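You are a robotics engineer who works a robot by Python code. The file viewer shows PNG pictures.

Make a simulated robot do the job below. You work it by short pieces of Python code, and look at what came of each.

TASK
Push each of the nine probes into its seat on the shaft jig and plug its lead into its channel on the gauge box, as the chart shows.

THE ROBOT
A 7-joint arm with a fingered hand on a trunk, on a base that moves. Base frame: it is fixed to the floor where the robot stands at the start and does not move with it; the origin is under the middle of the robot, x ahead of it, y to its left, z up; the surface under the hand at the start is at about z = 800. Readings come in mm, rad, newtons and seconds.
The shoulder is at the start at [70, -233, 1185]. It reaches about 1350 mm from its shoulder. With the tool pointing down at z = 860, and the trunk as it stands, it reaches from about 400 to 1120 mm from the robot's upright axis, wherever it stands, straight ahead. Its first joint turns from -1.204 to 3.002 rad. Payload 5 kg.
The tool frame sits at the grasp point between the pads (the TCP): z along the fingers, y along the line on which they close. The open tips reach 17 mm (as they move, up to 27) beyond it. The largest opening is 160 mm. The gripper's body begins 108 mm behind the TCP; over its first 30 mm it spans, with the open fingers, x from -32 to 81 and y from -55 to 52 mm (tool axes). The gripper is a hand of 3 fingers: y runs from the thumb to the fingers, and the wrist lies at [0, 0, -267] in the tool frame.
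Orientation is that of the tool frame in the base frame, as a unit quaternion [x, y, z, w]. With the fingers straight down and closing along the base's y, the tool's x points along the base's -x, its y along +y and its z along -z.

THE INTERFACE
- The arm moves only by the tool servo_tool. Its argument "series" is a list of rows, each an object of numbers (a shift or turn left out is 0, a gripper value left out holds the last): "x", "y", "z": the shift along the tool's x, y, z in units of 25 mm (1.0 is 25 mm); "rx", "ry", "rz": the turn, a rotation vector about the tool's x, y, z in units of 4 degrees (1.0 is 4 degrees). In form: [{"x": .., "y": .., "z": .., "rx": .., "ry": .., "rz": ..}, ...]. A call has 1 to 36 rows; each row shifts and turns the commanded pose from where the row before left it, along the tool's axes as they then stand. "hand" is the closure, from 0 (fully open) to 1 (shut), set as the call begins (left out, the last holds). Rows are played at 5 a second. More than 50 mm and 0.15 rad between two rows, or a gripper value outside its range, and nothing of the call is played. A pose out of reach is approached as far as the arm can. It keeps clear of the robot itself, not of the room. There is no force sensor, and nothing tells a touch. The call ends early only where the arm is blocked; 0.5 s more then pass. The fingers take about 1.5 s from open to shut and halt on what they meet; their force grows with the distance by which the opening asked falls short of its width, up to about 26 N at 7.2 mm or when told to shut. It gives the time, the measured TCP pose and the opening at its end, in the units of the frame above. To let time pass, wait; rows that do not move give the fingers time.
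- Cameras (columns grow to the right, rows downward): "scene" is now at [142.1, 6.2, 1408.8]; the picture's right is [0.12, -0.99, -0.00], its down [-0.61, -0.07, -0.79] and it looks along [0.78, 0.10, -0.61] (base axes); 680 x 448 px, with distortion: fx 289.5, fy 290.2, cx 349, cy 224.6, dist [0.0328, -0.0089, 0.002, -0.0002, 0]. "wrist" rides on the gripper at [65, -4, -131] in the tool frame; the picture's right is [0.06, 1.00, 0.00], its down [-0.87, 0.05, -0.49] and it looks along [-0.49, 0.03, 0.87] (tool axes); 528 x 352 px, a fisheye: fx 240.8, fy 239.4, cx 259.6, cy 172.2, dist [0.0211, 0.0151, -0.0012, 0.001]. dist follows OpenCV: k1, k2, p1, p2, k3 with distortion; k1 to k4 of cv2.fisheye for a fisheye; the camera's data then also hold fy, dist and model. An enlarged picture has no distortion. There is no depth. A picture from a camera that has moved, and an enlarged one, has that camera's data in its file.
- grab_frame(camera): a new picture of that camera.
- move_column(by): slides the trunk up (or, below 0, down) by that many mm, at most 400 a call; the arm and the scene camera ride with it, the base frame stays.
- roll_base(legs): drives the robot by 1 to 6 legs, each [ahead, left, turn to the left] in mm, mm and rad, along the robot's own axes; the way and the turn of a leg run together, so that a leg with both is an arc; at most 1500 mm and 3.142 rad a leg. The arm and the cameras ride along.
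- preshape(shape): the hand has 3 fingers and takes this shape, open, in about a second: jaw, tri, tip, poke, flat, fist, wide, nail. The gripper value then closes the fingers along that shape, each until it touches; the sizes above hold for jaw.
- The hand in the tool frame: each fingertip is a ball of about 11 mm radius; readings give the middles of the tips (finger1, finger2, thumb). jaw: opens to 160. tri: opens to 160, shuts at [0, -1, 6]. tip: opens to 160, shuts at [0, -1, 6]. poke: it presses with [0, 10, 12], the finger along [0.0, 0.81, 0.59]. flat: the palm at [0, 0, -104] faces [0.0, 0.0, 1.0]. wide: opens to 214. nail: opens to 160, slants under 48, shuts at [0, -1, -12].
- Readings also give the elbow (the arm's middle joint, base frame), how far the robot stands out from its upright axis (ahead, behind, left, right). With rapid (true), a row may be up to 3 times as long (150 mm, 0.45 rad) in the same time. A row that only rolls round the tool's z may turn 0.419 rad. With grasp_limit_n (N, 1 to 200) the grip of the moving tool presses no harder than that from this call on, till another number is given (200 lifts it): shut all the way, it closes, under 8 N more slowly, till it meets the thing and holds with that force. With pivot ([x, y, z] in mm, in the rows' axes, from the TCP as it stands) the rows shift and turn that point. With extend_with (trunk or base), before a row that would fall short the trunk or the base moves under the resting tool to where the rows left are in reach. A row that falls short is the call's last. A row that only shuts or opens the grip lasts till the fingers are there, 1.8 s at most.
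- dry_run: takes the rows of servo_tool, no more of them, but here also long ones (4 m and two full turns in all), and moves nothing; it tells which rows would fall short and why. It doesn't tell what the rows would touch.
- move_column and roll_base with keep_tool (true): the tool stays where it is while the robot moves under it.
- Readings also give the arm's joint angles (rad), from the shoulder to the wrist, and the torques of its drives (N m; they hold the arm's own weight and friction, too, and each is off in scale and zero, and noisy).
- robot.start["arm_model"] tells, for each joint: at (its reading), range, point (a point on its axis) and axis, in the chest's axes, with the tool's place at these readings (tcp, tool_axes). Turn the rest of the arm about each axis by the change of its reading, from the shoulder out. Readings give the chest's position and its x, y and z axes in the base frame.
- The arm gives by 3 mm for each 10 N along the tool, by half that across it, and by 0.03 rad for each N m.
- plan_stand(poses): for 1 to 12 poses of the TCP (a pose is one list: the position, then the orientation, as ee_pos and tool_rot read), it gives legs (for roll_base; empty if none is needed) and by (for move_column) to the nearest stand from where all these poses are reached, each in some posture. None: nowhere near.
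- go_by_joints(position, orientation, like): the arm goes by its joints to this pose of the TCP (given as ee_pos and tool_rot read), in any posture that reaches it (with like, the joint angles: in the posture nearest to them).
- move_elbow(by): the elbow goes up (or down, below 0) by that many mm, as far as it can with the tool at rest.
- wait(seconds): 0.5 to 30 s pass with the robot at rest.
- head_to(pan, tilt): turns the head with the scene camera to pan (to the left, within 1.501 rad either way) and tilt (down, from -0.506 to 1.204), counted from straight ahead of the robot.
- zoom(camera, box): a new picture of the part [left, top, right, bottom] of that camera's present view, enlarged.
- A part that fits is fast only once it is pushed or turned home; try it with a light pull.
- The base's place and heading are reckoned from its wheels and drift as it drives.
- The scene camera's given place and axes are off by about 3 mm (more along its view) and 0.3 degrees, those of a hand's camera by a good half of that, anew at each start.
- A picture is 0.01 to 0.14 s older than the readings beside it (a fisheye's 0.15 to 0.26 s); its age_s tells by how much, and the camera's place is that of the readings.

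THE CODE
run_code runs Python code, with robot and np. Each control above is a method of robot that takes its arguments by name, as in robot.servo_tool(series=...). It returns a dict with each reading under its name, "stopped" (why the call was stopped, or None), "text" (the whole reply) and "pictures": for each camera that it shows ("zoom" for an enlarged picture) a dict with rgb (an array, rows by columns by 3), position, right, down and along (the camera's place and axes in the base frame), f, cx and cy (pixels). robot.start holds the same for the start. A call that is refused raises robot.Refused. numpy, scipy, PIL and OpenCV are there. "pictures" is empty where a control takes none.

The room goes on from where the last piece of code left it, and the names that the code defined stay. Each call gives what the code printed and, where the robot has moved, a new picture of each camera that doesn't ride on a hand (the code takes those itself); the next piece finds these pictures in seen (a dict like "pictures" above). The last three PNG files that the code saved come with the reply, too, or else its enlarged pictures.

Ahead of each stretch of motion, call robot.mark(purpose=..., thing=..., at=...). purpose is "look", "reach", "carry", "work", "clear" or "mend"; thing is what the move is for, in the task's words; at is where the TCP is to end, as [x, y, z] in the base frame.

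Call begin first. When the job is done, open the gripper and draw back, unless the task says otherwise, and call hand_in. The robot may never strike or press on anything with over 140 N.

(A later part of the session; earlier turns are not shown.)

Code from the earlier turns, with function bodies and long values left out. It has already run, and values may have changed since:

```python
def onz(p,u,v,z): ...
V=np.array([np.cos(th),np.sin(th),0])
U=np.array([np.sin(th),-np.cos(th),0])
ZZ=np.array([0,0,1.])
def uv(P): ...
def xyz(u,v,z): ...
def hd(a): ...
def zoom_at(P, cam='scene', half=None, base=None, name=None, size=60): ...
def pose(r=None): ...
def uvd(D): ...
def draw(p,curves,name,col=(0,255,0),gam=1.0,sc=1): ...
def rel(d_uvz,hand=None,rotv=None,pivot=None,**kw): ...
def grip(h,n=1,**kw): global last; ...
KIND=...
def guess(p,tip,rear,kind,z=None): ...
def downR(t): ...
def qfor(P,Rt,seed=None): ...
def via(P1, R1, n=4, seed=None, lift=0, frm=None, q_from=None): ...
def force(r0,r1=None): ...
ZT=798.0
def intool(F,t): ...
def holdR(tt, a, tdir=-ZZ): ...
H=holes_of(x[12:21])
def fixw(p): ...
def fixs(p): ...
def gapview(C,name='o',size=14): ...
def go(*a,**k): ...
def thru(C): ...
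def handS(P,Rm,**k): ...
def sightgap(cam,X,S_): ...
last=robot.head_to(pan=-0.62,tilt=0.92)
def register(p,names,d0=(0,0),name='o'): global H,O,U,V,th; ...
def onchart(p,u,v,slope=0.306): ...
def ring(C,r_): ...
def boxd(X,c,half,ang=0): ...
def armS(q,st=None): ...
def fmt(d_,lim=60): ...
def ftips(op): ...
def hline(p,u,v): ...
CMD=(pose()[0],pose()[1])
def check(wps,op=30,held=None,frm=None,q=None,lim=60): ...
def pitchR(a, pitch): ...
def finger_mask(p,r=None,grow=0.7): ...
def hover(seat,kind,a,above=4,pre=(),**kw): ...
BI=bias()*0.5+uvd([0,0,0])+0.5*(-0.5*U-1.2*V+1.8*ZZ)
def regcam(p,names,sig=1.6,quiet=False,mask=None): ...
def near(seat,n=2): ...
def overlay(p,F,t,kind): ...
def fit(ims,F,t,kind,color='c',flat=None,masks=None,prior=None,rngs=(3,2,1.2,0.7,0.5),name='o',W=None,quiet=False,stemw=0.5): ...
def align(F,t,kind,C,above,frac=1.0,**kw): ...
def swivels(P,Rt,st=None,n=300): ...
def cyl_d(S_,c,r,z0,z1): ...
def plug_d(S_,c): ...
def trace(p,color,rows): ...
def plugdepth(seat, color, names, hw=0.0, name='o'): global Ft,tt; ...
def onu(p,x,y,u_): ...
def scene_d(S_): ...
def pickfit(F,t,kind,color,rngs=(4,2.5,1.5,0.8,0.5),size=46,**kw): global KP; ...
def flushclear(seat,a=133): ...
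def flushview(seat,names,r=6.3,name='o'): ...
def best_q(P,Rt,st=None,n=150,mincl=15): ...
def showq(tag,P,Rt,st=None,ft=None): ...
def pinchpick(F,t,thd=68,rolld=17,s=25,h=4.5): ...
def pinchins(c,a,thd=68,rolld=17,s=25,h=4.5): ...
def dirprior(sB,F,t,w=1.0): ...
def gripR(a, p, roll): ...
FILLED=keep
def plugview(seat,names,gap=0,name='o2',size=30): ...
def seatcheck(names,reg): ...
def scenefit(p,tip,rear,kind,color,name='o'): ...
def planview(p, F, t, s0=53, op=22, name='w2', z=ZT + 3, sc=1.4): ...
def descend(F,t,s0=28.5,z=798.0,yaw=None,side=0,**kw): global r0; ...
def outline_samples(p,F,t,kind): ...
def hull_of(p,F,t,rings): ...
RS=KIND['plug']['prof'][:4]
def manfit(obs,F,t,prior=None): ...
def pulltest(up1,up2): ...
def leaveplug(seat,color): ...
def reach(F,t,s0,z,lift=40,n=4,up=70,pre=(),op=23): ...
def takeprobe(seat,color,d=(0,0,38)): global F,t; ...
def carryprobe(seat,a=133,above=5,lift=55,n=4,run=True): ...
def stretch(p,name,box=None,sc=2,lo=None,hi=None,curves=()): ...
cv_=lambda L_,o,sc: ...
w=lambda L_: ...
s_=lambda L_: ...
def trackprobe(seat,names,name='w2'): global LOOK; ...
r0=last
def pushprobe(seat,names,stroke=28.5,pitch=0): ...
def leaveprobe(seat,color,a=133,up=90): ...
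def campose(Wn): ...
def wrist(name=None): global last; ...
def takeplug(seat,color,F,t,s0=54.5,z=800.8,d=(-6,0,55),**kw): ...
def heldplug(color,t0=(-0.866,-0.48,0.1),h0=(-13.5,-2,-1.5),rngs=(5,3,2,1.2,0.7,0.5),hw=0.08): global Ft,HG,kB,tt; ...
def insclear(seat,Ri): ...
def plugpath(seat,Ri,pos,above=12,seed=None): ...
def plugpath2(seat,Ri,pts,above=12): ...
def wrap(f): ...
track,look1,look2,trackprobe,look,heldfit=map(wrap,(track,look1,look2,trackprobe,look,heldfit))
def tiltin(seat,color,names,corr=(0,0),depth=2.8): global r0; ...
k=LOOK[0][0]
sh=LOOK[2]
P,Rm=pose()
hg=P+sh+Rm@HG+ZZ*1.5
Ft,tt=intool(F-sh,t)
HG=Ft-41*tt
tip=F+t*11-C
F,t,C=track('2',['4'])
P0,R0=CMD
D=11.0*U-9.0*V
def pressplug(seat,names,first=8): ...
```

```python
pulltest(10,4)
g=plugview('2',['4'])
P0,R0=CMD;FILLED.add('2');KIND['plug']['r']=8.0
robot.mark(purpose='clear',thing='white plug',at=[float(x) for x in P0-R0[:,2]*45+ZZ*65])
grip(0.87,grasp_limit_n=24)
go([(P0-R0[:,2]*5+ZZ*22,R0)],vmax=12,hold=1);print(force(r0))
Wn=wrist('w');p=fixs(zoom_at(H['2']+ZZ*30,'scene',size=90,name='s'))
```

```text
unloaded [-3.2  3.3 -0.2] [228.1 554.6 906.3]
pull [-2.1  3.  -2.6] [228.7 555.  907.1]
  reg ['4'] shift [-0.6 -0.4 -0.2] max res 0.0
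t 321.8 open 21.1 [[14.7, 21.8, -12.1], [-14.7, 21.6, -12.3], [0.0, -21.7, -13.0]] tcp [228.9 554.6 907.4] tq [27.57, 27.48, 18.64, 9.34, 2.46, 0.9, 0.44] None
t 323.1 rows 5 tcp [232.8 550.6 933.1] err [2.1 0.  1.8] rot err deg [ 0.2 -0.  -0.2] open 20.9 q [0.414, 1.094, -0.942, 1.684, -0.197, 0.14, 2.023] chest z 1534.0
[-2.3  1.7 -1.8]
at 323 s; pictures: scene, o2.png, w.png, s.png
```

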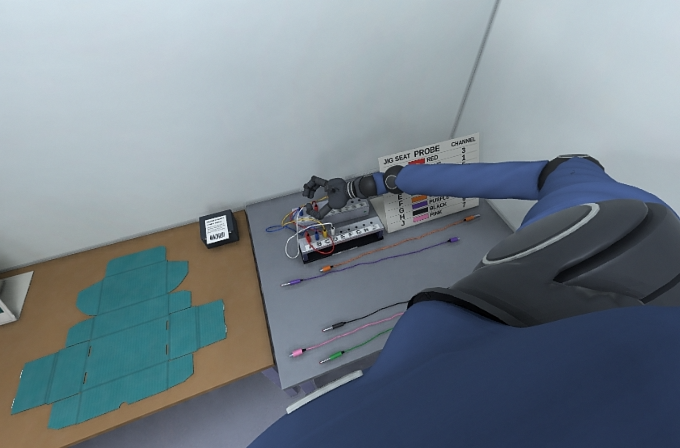

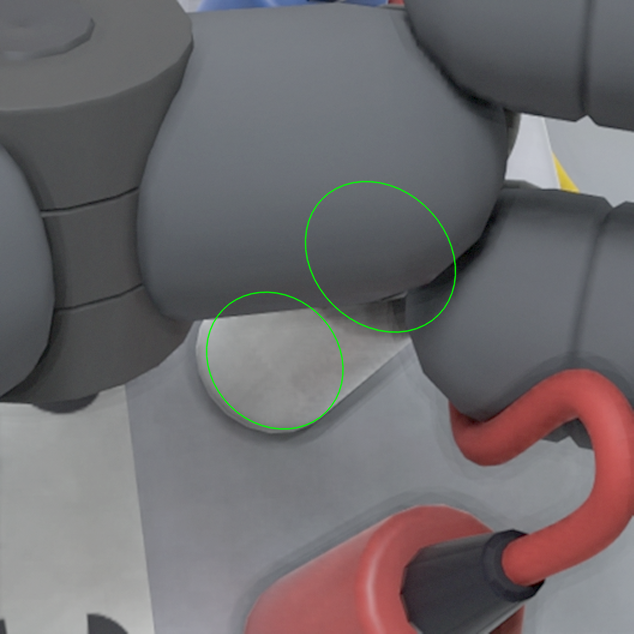

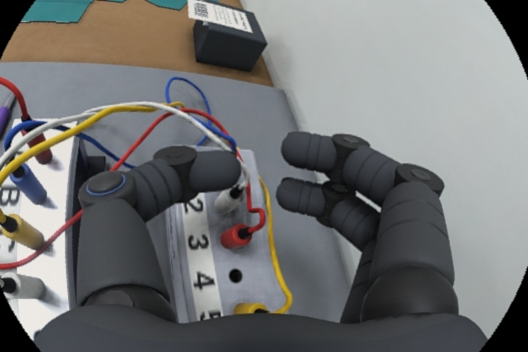

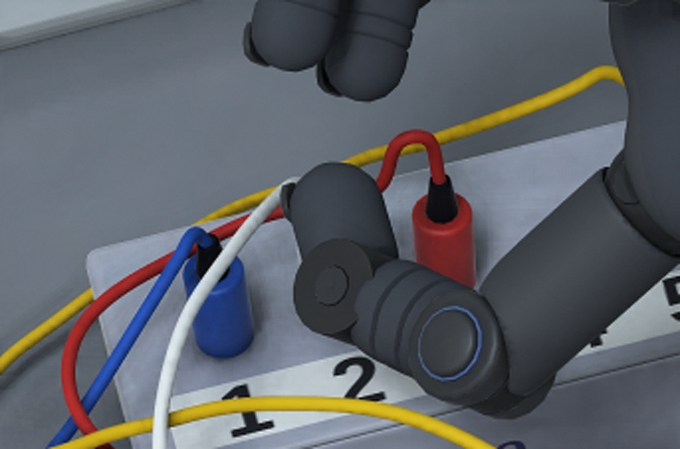

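```python
p=fixs(zoom_at(xyz(160,50,804),'scene',size=110));draw(p,[],'s',gam=0.9,sc=1)
Fq,tq=fit([fixs(zoom_at(xyz(160,35,804),'scene',size=60))],xyz(158,33,804.3),hd(183),'probe','green',flat=ZT+6.3,rngs=(10,6,3,2,1.2,0.7))
P0,R0=CMD
wps,Pg=reach(Fq,tq,29,838,lift=110,pre=[(P0-R0[:,2]*25+ZZ*70,R0)])
for P_,R_ in wps: print(uv(P_).round(),np.round(uvd(R_[:,2]),2),np.round(uvd(R_[:,0]),2))
go(wps,dry=True,wmax=0.148)
```

```text
fit F [164.5  34.1 804.3] t [-0.993, -0.118, -0.0] yaw -173.2 n [85] ball [10] rms 0.23
no ik 7.643607855342942 [ 1.1  0.7 -2.   2.4 -1.4 -0.7  0.3]
rows 29 hand {'table': 40, 'box': 66, 'jig': 61, 'chart': 70, 'probes': 38, 'plugs': 37} arm {'side': 115, 'chart': 70, 'prop': 115} joint margin 0.05 q end [0.95, 0.72, -1.91, 2.32, -1.3, -0.84, 0.13] elbow [ 558.  264. 1270.]
[ 250.  539. 1013.] [-0.8  0.5 -0.5] [-0.6 -0.2  0.8]
[ 236.  414. 1069.] [-0.7  0.1 -0.7] [-0.6 -0.6  0.5]
[ 222.  288. 1070.] [-0.5 -0.1 -0.8] [-0.1 -1.   0.2]
[ 208.  163. 1017.] [-0.2 -0.2 -1. ] [ 0.7 -0.7 -0. ]
[193.  37. 908.] [ 0.  0. -1.] [1.  0.1 0. ]
[193.  37. 838.] [ 0.  0. -1.] [1.  0.1 0. ]
dry 28 every row is in reach
fingertips at the last pose, as now bent (base frame): [[519.0, 175.0, 848.0], [510.0, 204.0, 848.0], [555.0, 202.0, 850.0]]
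at 323 s; pictures: scene, s.png, o.png
```

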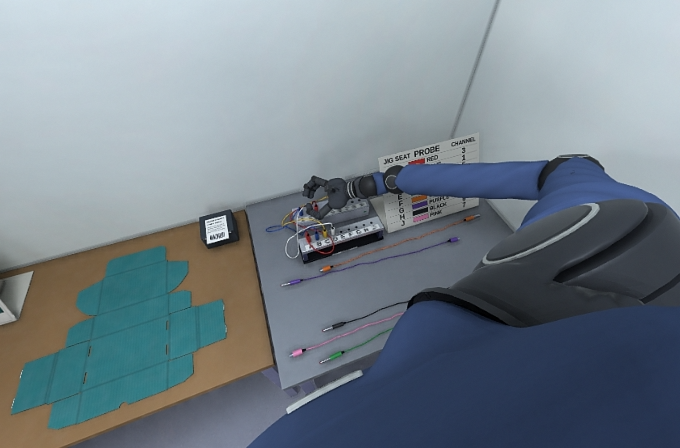

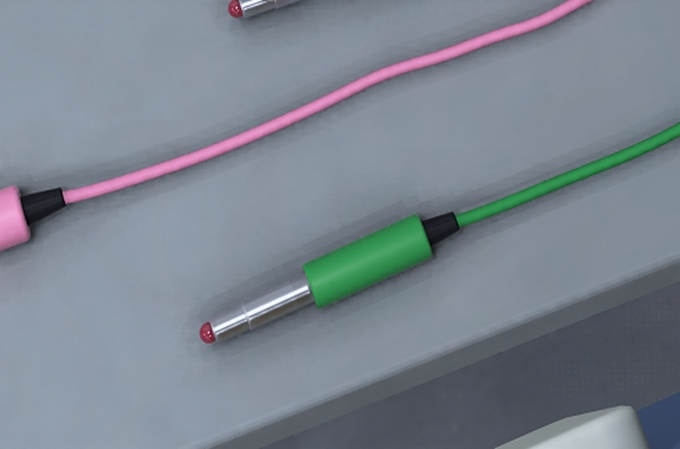

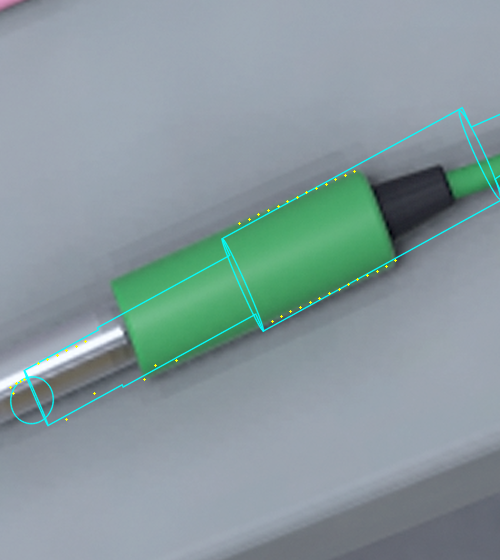

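```python
Fq,tq=scenefit(p,(200,335),(457,219),'probe','green')
P0,R0=CMD
wps,Pg=reach(Fq,tq,29,838,lift=90,up=40,pre=[(P0-R0[:,2]*25+ZZ*75,R0)])
for P_,R_ in wps: print(uv(P_).round(),np.round(uvd(R_[:,2]),2),np.round(uvd(R_[:,0]),2))
go(wps+[(Pg-ZZ*40,wps[-1][1])],dry=True,wmax=0.148)
```

```text
fit F [148.1  34.2 804.3] t [-0.999, -0.045, 0.0] yaw -177.4 n [216] ball [31] rms 0.14
rows 28 hand {'table': 40, 'box': 66, 'jig': 61, 'chart': 70, 'probes': 38, 'plugs': 37} arm {'side': 119, 'chart': 70, 'prop': 115} joint margin 0.05 q end [0.93, 0.68, -1.88, 2.31, -1.35, -0.84, 0.25] elbow [ 540.  265. 1257.]
[ 250.  539. 1018.] [-0.8  0.5 -0.5] [-0.6 -0.2  0.8]
[ 232.  413. 1050.] [-0.7  0.1 -0.7] [-0.6 -0.6  0.5]
[ 214.  287. 1038.] [-0.5 -0.1 -0.8] [-0.1 -1.   0.2]
[195. 161. 980.] [-0.2 -0.2 -1. ] [ 0.6 -0.8  0. ]
[177.  35. 878.] [ 0.  0. -1.] [1. 0. 0.]
[177.  35. 838.] [ 0.  0. -1.] [1. 0. 0.]
dry 28 every row is in reach
fingertips at the last pose, as now bent (base frame): [[512.0, 192.0, 808.0], [506.0, 221.0, 808.0], [551.0, 216.0, 809.0]]
at 323 s; pictures: scene, o.png
```

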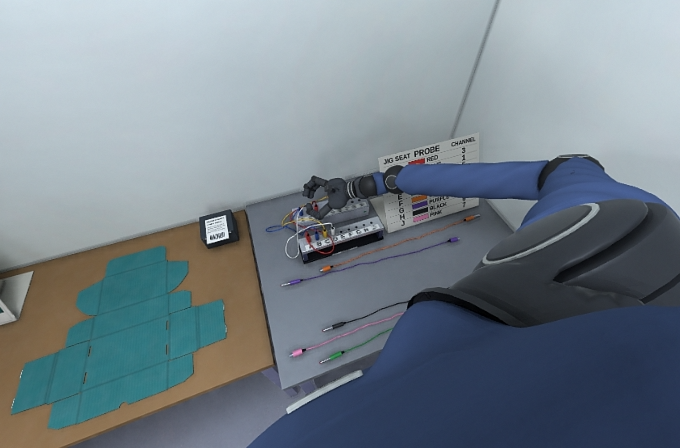

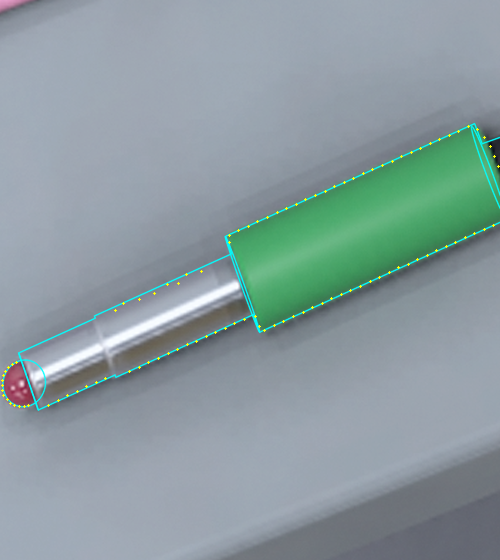

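```python
robot.mark(purpose='reach',thing='green probe',at=[float(Pg[0]),float(Pg[1]),799.0])
go(wps,hand=0.86,hold=1,wmax=0.148)
Fq,tq=pickfit(Fq,tq,'probe','green')
descend(Fq,tq,s0=28.5,z=798.8)
draw(fixw(zoom_at(pose()[0],'wrist',size=60)),[],'w2',gam=0.8,sc=1)
```

```text
t 329.0 rows 28 tcp [179.   38.1 837.4] err [ 1.9  2.7 -0.6] rot err deg [ 0.  -0.2 -0. ] open 22.1 q [1.082, 0.634, -2.07, 2.314, -1.227, -0.824, 0.29] chest z 1534.6
fit F [148.9  32.4 804.3] t [-0.999, -0.044, 0.0] yaw -177.5 n [195] ball [17] rms 0.10
t 330.5 rows 6 tcp [175.3  33.1 797.9] err [1.4 0.3 0.1] rot err deg [ 0.1 -0.1 -0.2] open 23.4 q [1.021, 0.641, -2.065, 2.238, -1.147, -0.852, 0.175] chest z 1534.3
force [ 0.3 -0.7  7. ] off [-2.  -0.5 -6.4]
at 331 s; pictures: scene, o.png, w2.png
```

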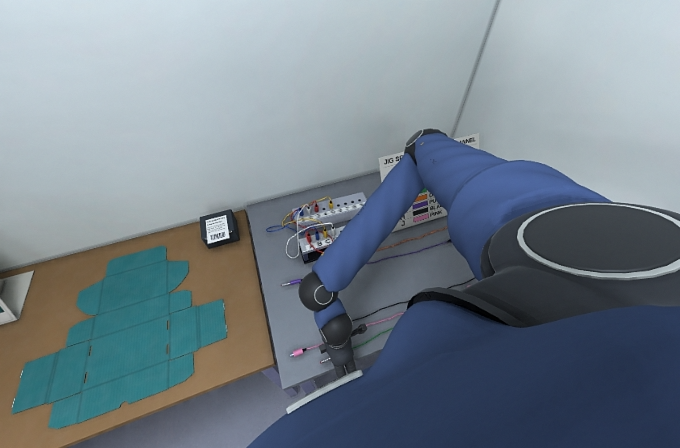

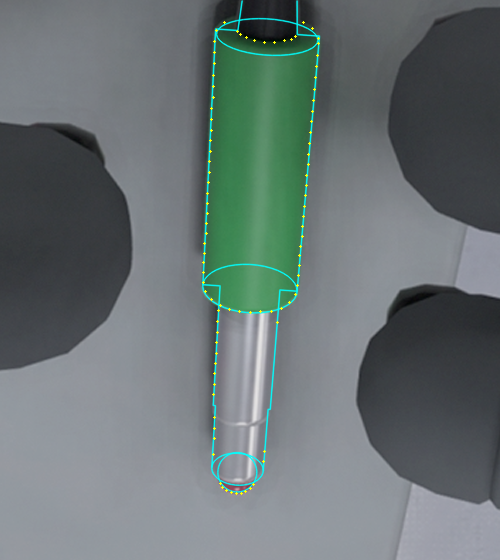

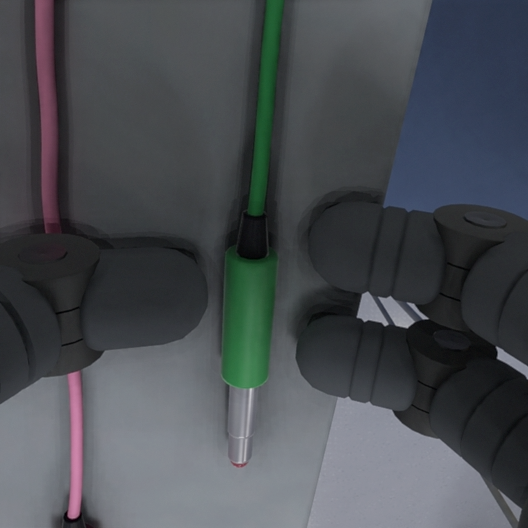

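```python
rel([2.5,0.3,1.3],vmax=4,hold=0);print(force(r0))
takeprobe('E','green',d=(0,8,38))
wps=carryprobe('E',run=False,lift=60)
for P_,R_ in wps: print(uv(P_).round(),np.round(uvd(R_[:,2]),2),np.round(uvd(R_[:,0]),2),'tip',uv(P_+R_@(Ft+tt*34)).round())
go(wps,dry=True,wmax=0.148)
```

```text
t 331.4 rows 3 tcp [177.3  33.8 799.1] err [ 0.8  0.7 -0. ] rot err deg [ 0.1 -0.1 -0.2] open 21.8 q [1.021, 0.648, -2.065, 2.241, -1.143, -0.853, 0.169] chest z 1534.2
[-2.2  0.2  4.9]
t 332.7 open 8.1 [[15.3, 12.1, -12.8], [-13.6, 13.1, -12.3], [0.2, -16.4, -14.6]] tcp [178.2  35.1 798.3] tq [29.28, 3.82, 9.28, 11.13, 0.06, 0.02, 0.43] None
t 334.7 rows 5 tcp [177.9  42.7 835. ] err [ 1.5  1.6 -2.1] rot err deg [ 0.1 -0.1 -0.2] open 4.0 q [1.087, 0.641, -2.066, 2.307, -1.216, -0.815, 0.271] chest z 1532.2
[[14.3, 10.4, -13.0], [-15.0, 12.6, -12.0], [0.1, -13.9, -14.2]]
fit F [145.4  43.3 840.7] t [-0.992, 0.049, 0.113] yaw 177.2 n [139] ball [16] rms 0.18
in tool: F [-33.3  -1.8  -6. ] t [-0.99, -0.091, -0.112] roll -5.2 tilt -6.4 dist [('14.6', 's 47.4'), ('15.0', 's 18.7'), ('19.2', 's 31.0')]
rows 31 hand {'table': 43, 'jig': 36, 'probes': 22} arm {'table': 67, 'side': 81, 'jig': 109} joint margin 0.20 q end [0.5, 1.11, -1.77, 1.66, 1.2, 0.24, 2.58] elbow [ 755.   82. 1284.]
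[213. 133. 921.] [-0.3 -0.2 -0.9] [ 0.4 -0.9  0.1] tip [193. 197. 924.]
[250. 224. 976.] [-0.7  0.  -0.7] [-0.4 -0.8  0.5] tip [289. 272. 948.]
[ 286.  316. 1000.] [-0.8  0.5 -0.3] [-0.5 -0.2  0.9] tip [324. 321. 944.]
[323. 407. 994.] [-0.7  0.7  0.1] [ 0.  -0.1  1. ] tip [325. 406. 926.]
[317. 413. 947.] [-0.7  0.7  0.1] [ 0.  -0.1  1. ] tip [320. 412. 879.]
dry 30 every row is in reach
fingertips at the last pose, as now bent (base frame): [[923.0, 124.0, 962.0], [930.0, 125.0, 932.0], [906.0, 138.0, 944.0]]
at 335 s; pictures: scene, o.png
```

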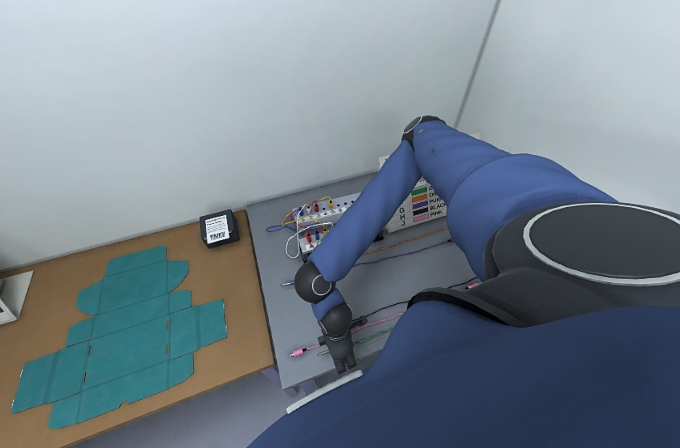

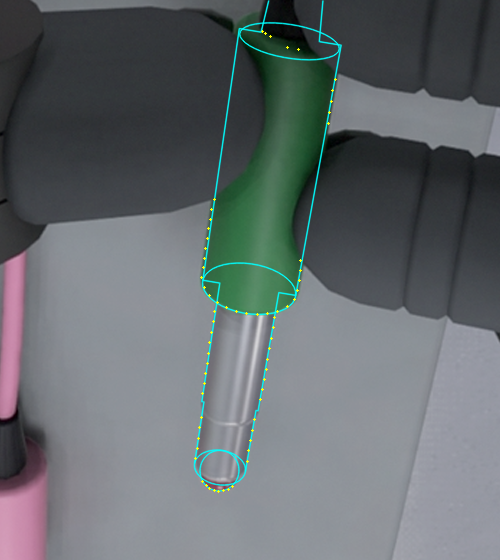

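```python
def hover(seat,kind,a,above=4,pre=(),maxpitch=3.5,**kw):
    t_=tt.copy();t_[2]=max(t_[2],-np.sin(np.radians(maxpitch)));t_/=np.linalg.norm(t_)
    Ri=holdR(t_,a);P1=H[seat]+ZZ*above-Ri@(Ft+tt*KIND[kind]['tip'])-BI
    return list(pre)+[(P1+ZZ*22,Ri),(P1,Ri)]
wps=carryprobe('E',lift=70)
F,t,C=look('E','probe','green')
p=fixs(zoom_at(xyz(480,260,820),'scene',size=400,name='s'))
```

```text
rows 31 hand {'table': 43, 'jig': 41, 'probes': 19} arm {'table': 83, 'side': 79, 'jig': 112} joint margin 0.20 q end [0.54, 1.13, -1.8, 1.7, 1.15, 0.2, 2.56] elbow [ 760.   86. 1299.]
t 341.4 rows 32 tcp [315.8 415.6 947.3] err [0.8 0.1 0.4] rot err deg [ 0.3 -0.2 -0. ] open 3.8 q [0.543, 1.138, -1.794, 1.709, 1.148, 0.206, 2.552] chest z 1533.1
[ 760.2   83.4 1297.9]
  reg ['E', 'F', 'G'] shift [-0.5  0.3 -0.3] max res 1.2
  reg ['F', 'G', '4', '6', '7', '8', '9'] shift [-0.1 -0.2  0.5] max res 0.8
fit F [321.6 412.8 915.2] t [0.023, 0.003, -1.0] yaw 7.5 n [137, 39] ball [15, 0] rms 0.12
in tool: F [-30.   -1.6  -9. ] t [-0.994, -0.072, -0.081] roll -4.2 tilt -4.6 dist [('11.6', 's 44.6'), ('13.8', 's 15.7'), ('16.2', 's 28.6')]
tip-hole [2.3 1.5 6.1] lean [1.3 0.2]
at 342 s; pictures: scene, o.png, s.png
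```

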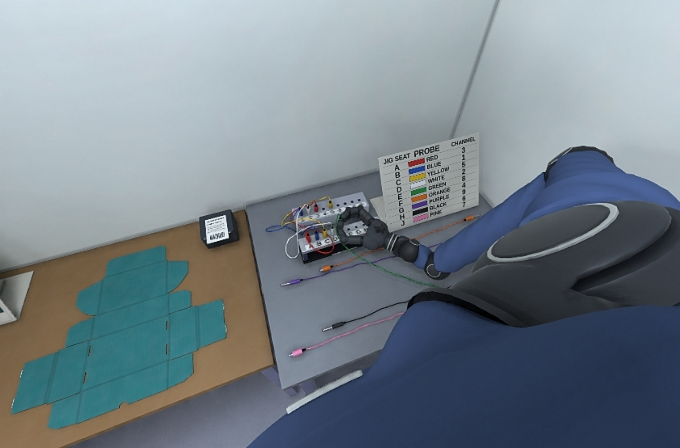

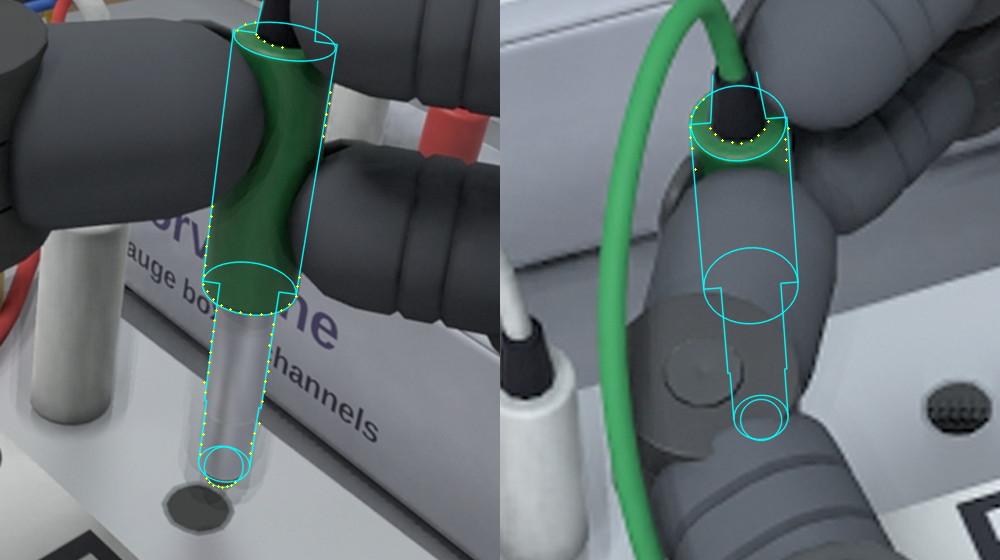

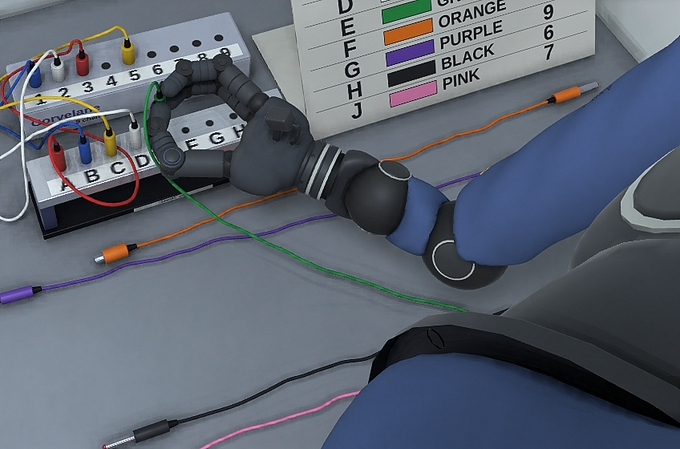

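```python
align(F,t,'probe',C,3.0,frac=0.3,hold=2,vmax=8)
F,t,C=look('E','probe','green',rngs=(1.5,1.0,0.6))
```

```text
shift [-2.3 -1.5 -3.1] turn 0.4
t 342.4 rows 4 tcp [314.3 413.8 942.7] err [ 1.1 -0.2 -1.2] rot err deg [-0.2 -0.2  0.1] open 3.8 q [0.539, 1.133, -1.792, 1.705, 1.15, 0.204, 2.548] chest z 1533.1
  reg ['E', 'F', 'G'] shift [-0.6  1.2 -0.9] max res 0.7
  reg ['F', 'G', '4', '6', '7', '8', '9'] shift [-0.1 -0.3  0.6] max res 0.7
fit F [319.7 411.7 911.9] t [0.025, 0.007, -1.0] yaw 15.2 n [131, 40] ball [12, 0] rms 0.11
in tool: F [-30.2  -1.6  -8.7] t [-0.994, -0.069, -0.079] roll -4.0 tilt -4.5 dist [('11.9', 's 44.7'), ('13.9', 's 15.8'), ('16.3', 's 28.8')]
tip-hole [0.5 0.4 2.7] lean [1.4 0.4]
at 342 s; pictures: scene, o.png
```

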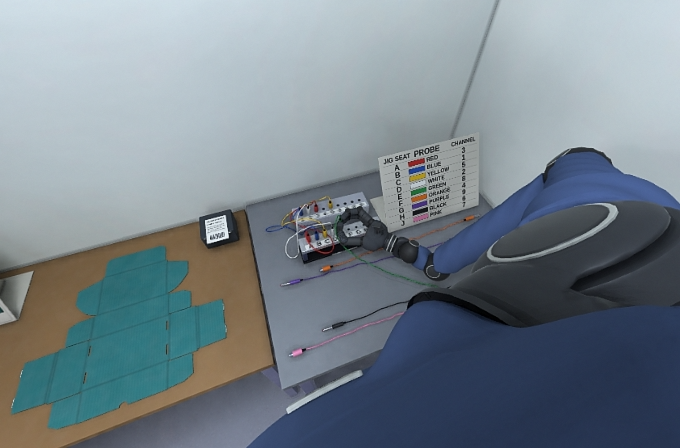

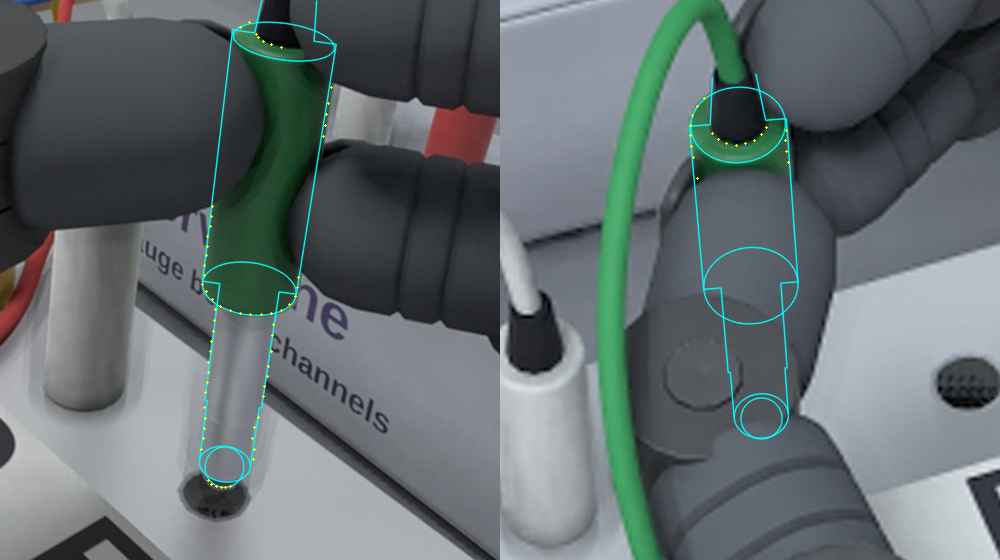

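```python
def enterprobe(seat,color,corr=None):
    global r0
    robot.mark(purpose='work',thing='push %s probe into seat %s'%(color,seat),at=[float(x) for x in pose()[0]-ZZ*37])
    tip=F+t*33.7-H[seat];D=-tip*np.array([1,1,0]) if corr is None else corr[0]*U+corr[1]*V
    r0=last;P0,R0=CMD
    go([(P0+D-ZZ*0.5,R0),(P0+D-ZZ*(tip[2]+7),R0)],vmax=4,hold=0);f=force(r0);print(f);return f[2]<4 and np.hypot(*f[:2])<5
if enterprobe('E','green'): pushprobe('E',['F','G'],stroke=29,pitch=2.0)
else: gapview(H['E'],size=25)
```

```text
t 343.5 rows 4 tcp [314.4 413.6 933.6] err [ 1.8  0.  -0.6] rot err deg [-0.2 -0.3 -0.1] open 3.3 q [0.529, 1.119, -1.789, 1.682, 1.157, 0.209, 2.557] chest z 1533.1
[-1.  -0.4 -0.1]
pitch 1.7 {'jig': 5, 'probes': 11}
t 345.3 rows 6 tcp [315.2 413.7 909.4] err [2.6 0.2 4.2] rot err deg [ 0.2 -0.6 -0.2] open 3.2 q [0.51, 1.094, -1.778, 1.637, 1.141, 0.208, 2.569] chest z 1532.4
[ 0.1 -2.8 12.9]
t 346.4 rows 5 tcp [314.3 414.4 906.1] err [1.7 0.9 6. ] rot err deg [ 0.1 -0.5 -0.1] open 3.2 q [0.518, 1.087, -1.794, 1.625, 1.15, 0.204, 2.576] chest z 1534.3
[ 1.9 -1.6 19.1]
  reg ['F', 'G'] shift [ 0.1  0.7 -1.6] max res 0.7
at 346 s; pictures: scene, o.png
```

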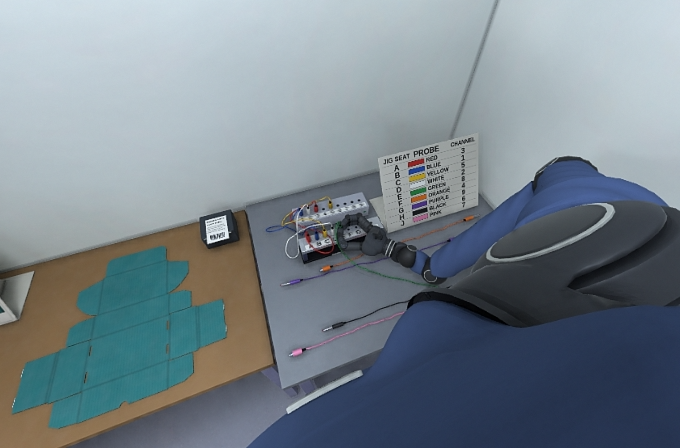

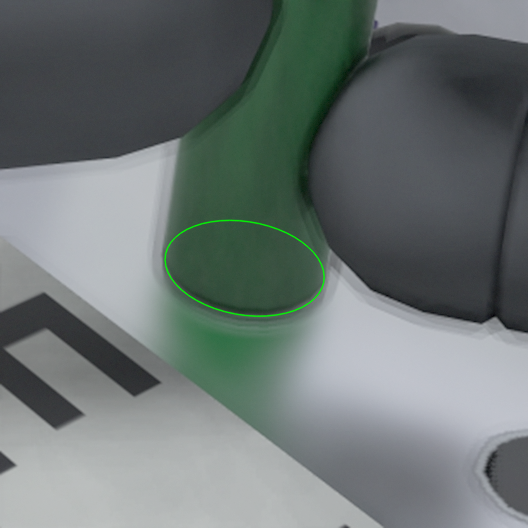

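```python
rel([0,0,-3],vmax=3,hold=0);print(force(r0))
flushview('E',['F','G'])
pulltest(9,4)
flushview('E',['F','G'],name='o2')
print([uv(onz(p,*x,ZT+2)).round().tolist() for x in [(330,272),(400,295),(465,311)]])
```

```text
t 347.3 rows 3 tcp [314.3 415.4 905.3] err [1.7 1.9 8.2] rot err deg [ 0.3 -0.6 -0. ] open 3.3 q [0.517, 1.086, -1.792, 1.621, 1.152, 0.206, 2.578] chest z 1534.5
[ 3.2 -3.3 24.8]
  reg ['F', 'G'] shift [ 0.7  0.2 -0.3] max res 0.4
unloaded [ 1.5 -1.  -0.8] [316.  414.1 905. ]
pull [ 1.5 -1.7 -2.1] [315.9 414.1 905.2]
  reg ['F', 'G'] shift [ 0.5  0.8 -1.8] max res 0.6
[[453.0, 216.0, 800.0], [514.0, 163.0, 800.0], [572.0, 120.0, 800.0]]
at 349 s; pictures: scene, o.png, o2.png
```

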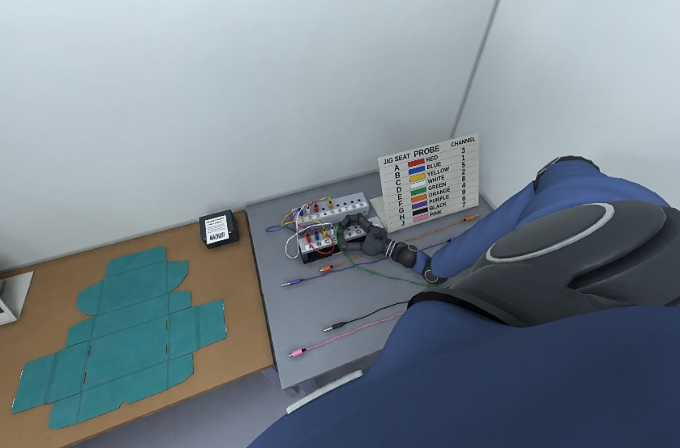

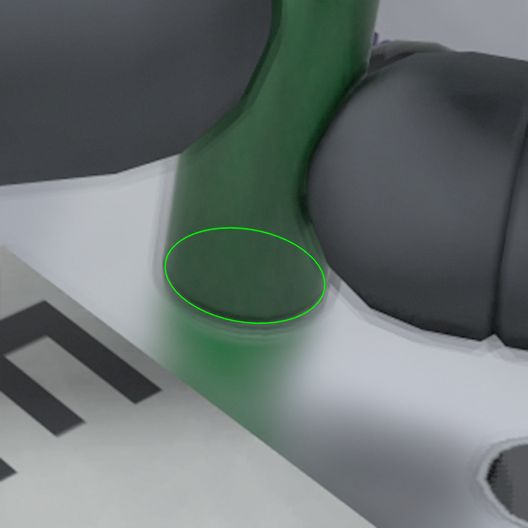

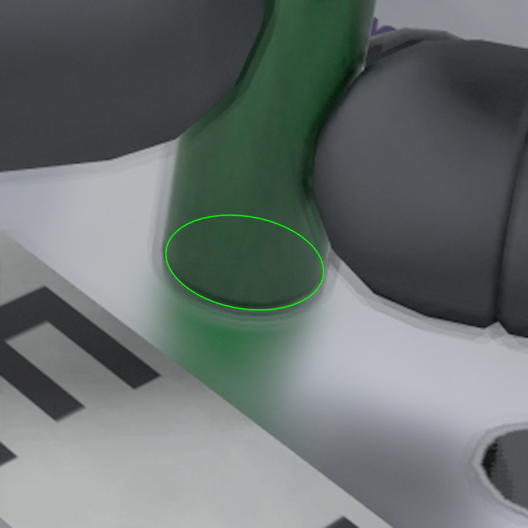

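```python
P0,R0=CMD;a=133
pre=[(P0-hd(a)*42+ZZ*6,R0),(P0-hd(a)*55+ZZ*75,R0)]
P1=xyz(545,135,900);R1=downR(hd(-20))
w_,qb=via(P1,R1,n=3,lift=30,frm=pre[-1],q_from=qfor(*pre[-1])[0]);check(pre+w_+[(xyz(600,105,845),downR(hd(-30)))],op=23,lim=80)
go(pre+w_,dry=True,wmax=0.148)
```

```text
rows 19 hand {'table': 47, 'jig': 8, 'probes': 22} arm {'table': 53, 'side': 50, 'jig': 117} joint margin 0.27 q end [0.64, 1.62, -1.67, 2.14, -0.61, -0.44, 2.65] elbow [ 860.  -21. 1527.]
dry 16 every row is in reach
fingertips at the last pose, as now bent (base frame): [[706.0, -120.0, 911.0], [702.0, -150.0, 910.0], [678.0, -130.0, 912.0]]
at 349 s; pictures: scene
```

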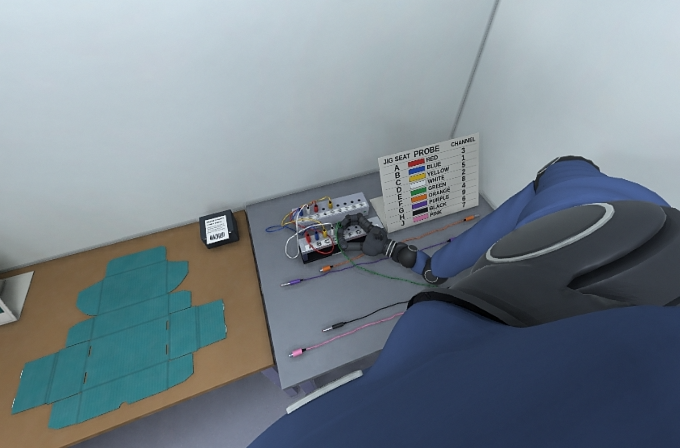

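```python
FILLED.add('E')
robot.mark(purpose='clear',thing='green probe',at=[float(x) for x in pre[-1][0]])
grip(0.85,grasp_limit_n=24)
go(pre[:1],show=False)
robot.mark(purpose='reach',thing='green plug',at=[float(x) for x in xyz(600,105,802)])
go(pre[1:]+w_,hold=1,wmax=0.148);print(uv(last['elbow']))
Wn=wrist('w');k=fixw(zoom_at(xyz(630,100,800),'wrist',base=Wn,size=100));draw(k,[],'w2',gam=0.7,sc=1.4)
seatcheck('ABCDE1235',list('46789FGH'))
```

```text
t 350.1 open 23.7 [[14.8, 23.2, -12.3], [-15.3, 23.0, -12.0], [0.5, -23.6, -13.5]] tcp [314.1 414.5 907.9] tq [18.79, 26.52, 10.14, 7.39, 3.06, 0.79, 0.44] None
t 354.7 rows 16 tcp [546.1 134.8 899.1] err [ 1.1 -0.2 -0.9] rot err deg [ 0.1 -0.3 -0. ] open 23.9 q [0.679, 1.604, -1.513, 2.26, -0.848, -0.478, 2.662] chest z 1532.5
[ 857.   -14.2 1519.7]
  reg ['4', '6', '7', '8', '9', 'F', 'G', 'H'] shift [-0.  -0.2  0.4] max res 0.9
A red F-hole [-0.5 -0.  -0.4] lean [-1.  0.]
B blue F-hole [ 0.1  0.  -0. ] lean [0.1 0.1]
C yellow F-hole [ 0. -0.  0.] lean [0.3 0.1]
D white F-hole [-0.4  0.   0.4] lean [0.  0.2]
E green F-hole [-0.1  0.   0.2] lean [0.6 0. ]
1 blue F-hole [0.3 0.  0.2] lean [-0.6  0. ]
2 white F-hole [ 0.3 -0.   0.3] lean [-1.3  0. ]
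3 red F-hole [0.5 0.  0.1] lean [-2.7  0.1]
5 yellow F-hole [ 0.1  0.  -0.1] lean [0.8 0.2]
at 355 s; pictures: scene, w.png, w2.png, t.png
```

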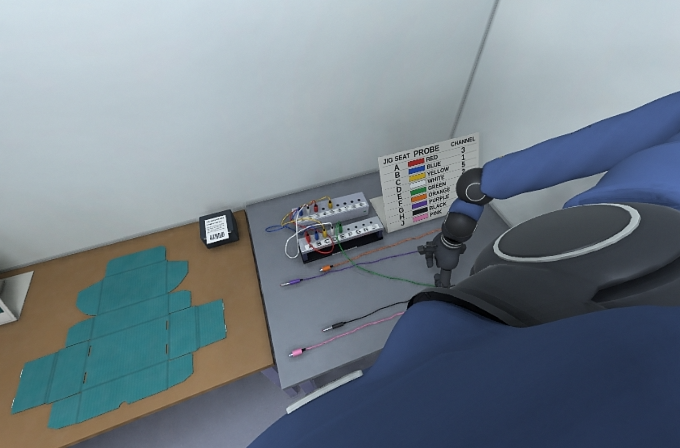

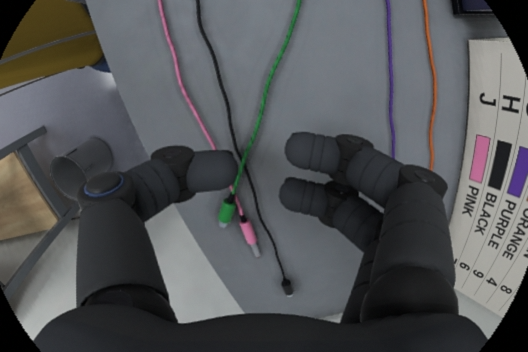

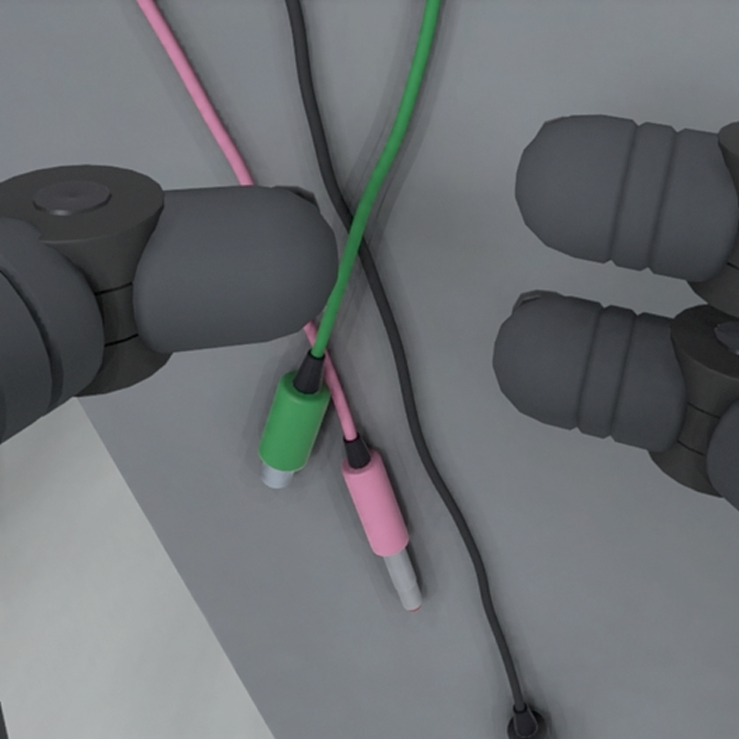

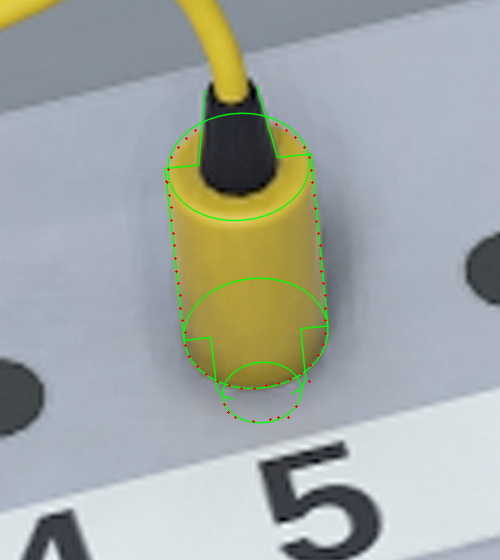

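```python
Fp,tp=guess(k,(275/1.4,484/1.4),(316/1.4,357/1.4),'plug');Fp,tp=pickfit(Fp,tp,'plug','green',stemw=1)
Pg=Fp-tp*54;Pg[2]=842;Rg=downR(tp)
wps=[(Pg+ZZ*25-tp*8,Rg),(Pg,Rg)];check(wps,op=22,lim=80)
go(wps,hold=1,hand=0.88);print(uv(last['elbow']))
Fp,tp=pickfit(Fp,tp,'plug','green',stemw=1,name='o2')
k=fixw(zoom_at(Pg-ZZ*40,'wrist',size=65));planview(k,Fp,tp,s0=54.5,op=19,sc=1.4)
```

```text
fit F [653.8  61.4 806. ] t [0.819, -0.573, 0.0] yaw -35.0 n [131] ball [0] rms 0.17
rows 4 hand {'table': 45} arm {'side': 56} joint margin 0.27 q end [0.58, 1.63, -1.64, 2.15, -0.57, -0.44, 2.71] elbow [ 862.  -26. 1533.]
t 355.9 rows 5 tcp [611.3  92.1 839.8] err [ 1.7 -0.2 -2.2] rot err deg [-0.3 -0.2  0.1] open 19.0 q [0.567, 1.639, -1.623, 2.157, -0.578, -0.459, 2.714] chest z 1532.6
[ 862.9  -29.1 1532.8]
fit F [658.1  60.6 806. ] t [0.825, -0.566, 0.0] yaw -34.4 n [138] ball [0] rms 0.16
at 356 s; pictures: scene, o.png, o2.png, w2.png
```

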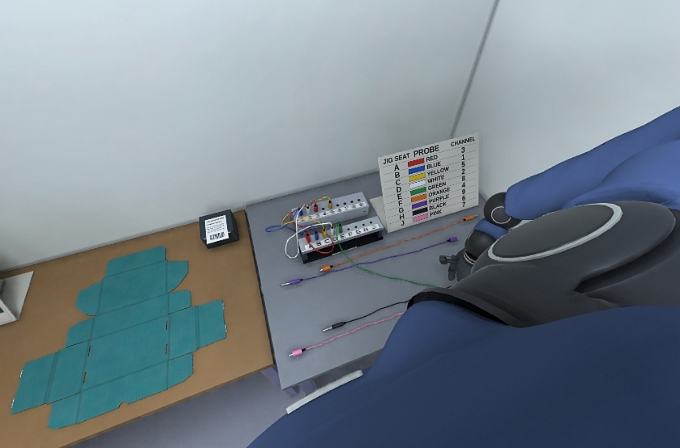

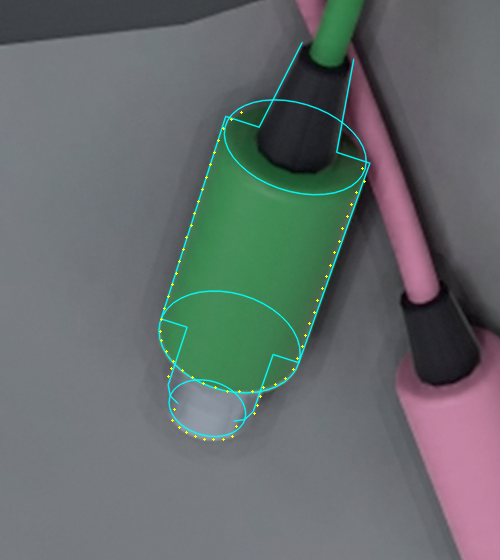

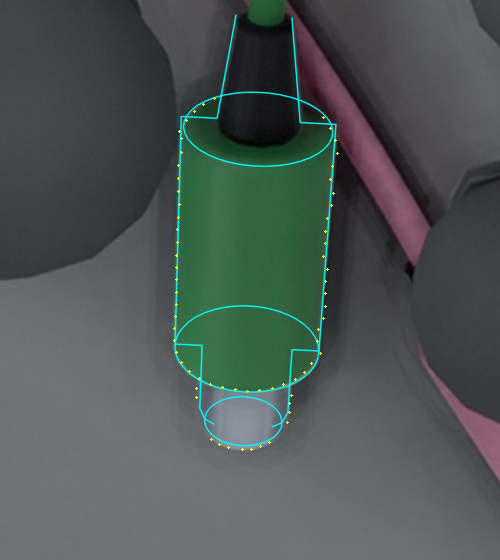

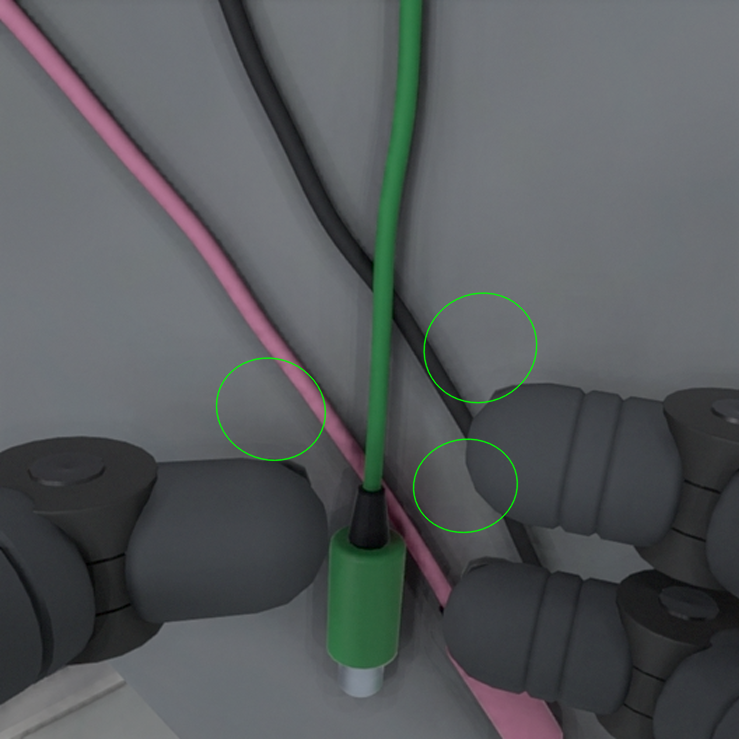

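```python
descend(Fp,tp,s0=54.5,z=804.8,hand=0.905)
k=fixw(zoom_at(pose()[0],'wrist',size=50));draw(k,[],'w2',gam=0.6,sc=1.2)
```

```text
t 357.3 rows 6 tcp [611.2  89.1 802.5] err [ 0.8 -0.3 -1.3] rot err deg [-0.  -0.2  0.1] open 15.3 q [0.534, 1.585, -1.644, 2.098, -0.517, -0.464, 2.677] chest z 1532.5
force [0.  0.  0.5] off [-1.9 -2.3 -3.5]
at 357 s; pictures: scene, w2.png
```

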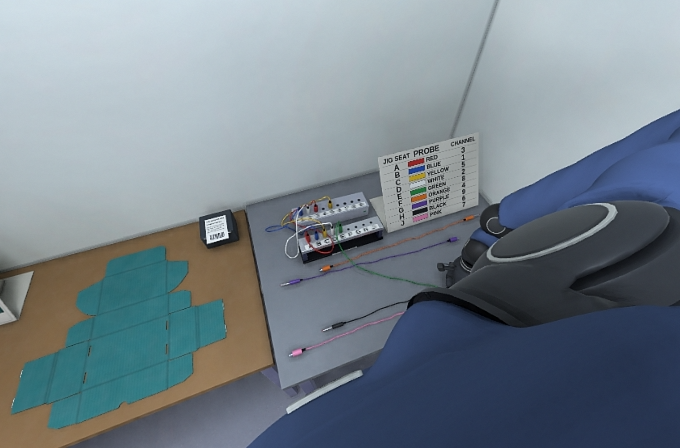

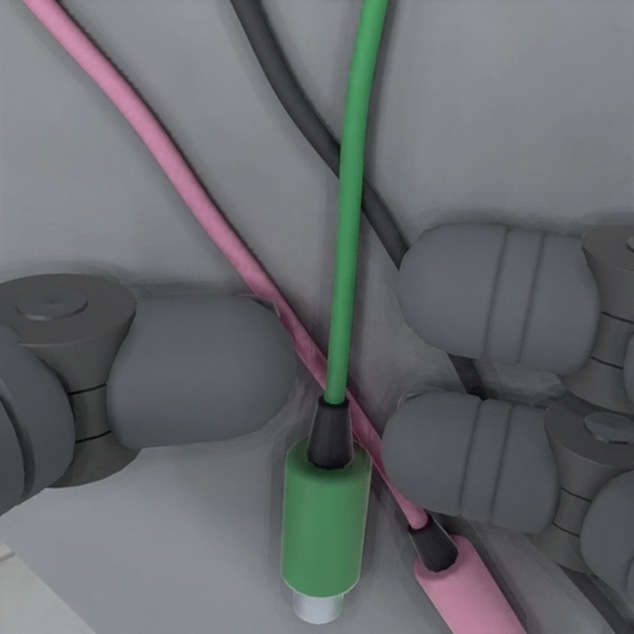

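```python
rel(uvd(-tp*2.2+ZZ*0.8),vmax=4,show=False)
grip(1.0,n=4,grasp_limit_n=5)
robot.mark(purpose='carry',thing='green plug to channel 8',at=[float(x) for x in H['8']+ZZ*60])
rel([-2,1.5,20],vmax=8,hold=1)
Wn=wrist('w');k=fixw(zoom_at(pose()[0],'wrist',base=Wn,size=60));draw(k,[],'w2',gam=0.6,sc=1.2)
```

```text
t 359.5 open 0.0 [[15.2, 5.0, -12.0], [-15.0, 7.5, -13.4], [-0.1, -10.0, -14.3]] tcp [610.4  91.8 803. ] tq [7.3, 31.8, 7.77, 6.74, -0.07, 0.12, 0.42] None
t 360.6 rows 5 tcp [607.   92.6 823.3] err [ 0.4  0.4 -1.3] rot err deg [-0.  -0.2  0.1] open 0.0 q [0.545, 1.609, -1.623, 2.133, -0.555, -0.466, 2.698] chest z 1532.5
at 361 s; pictures: scene, w.png, w2.png
```

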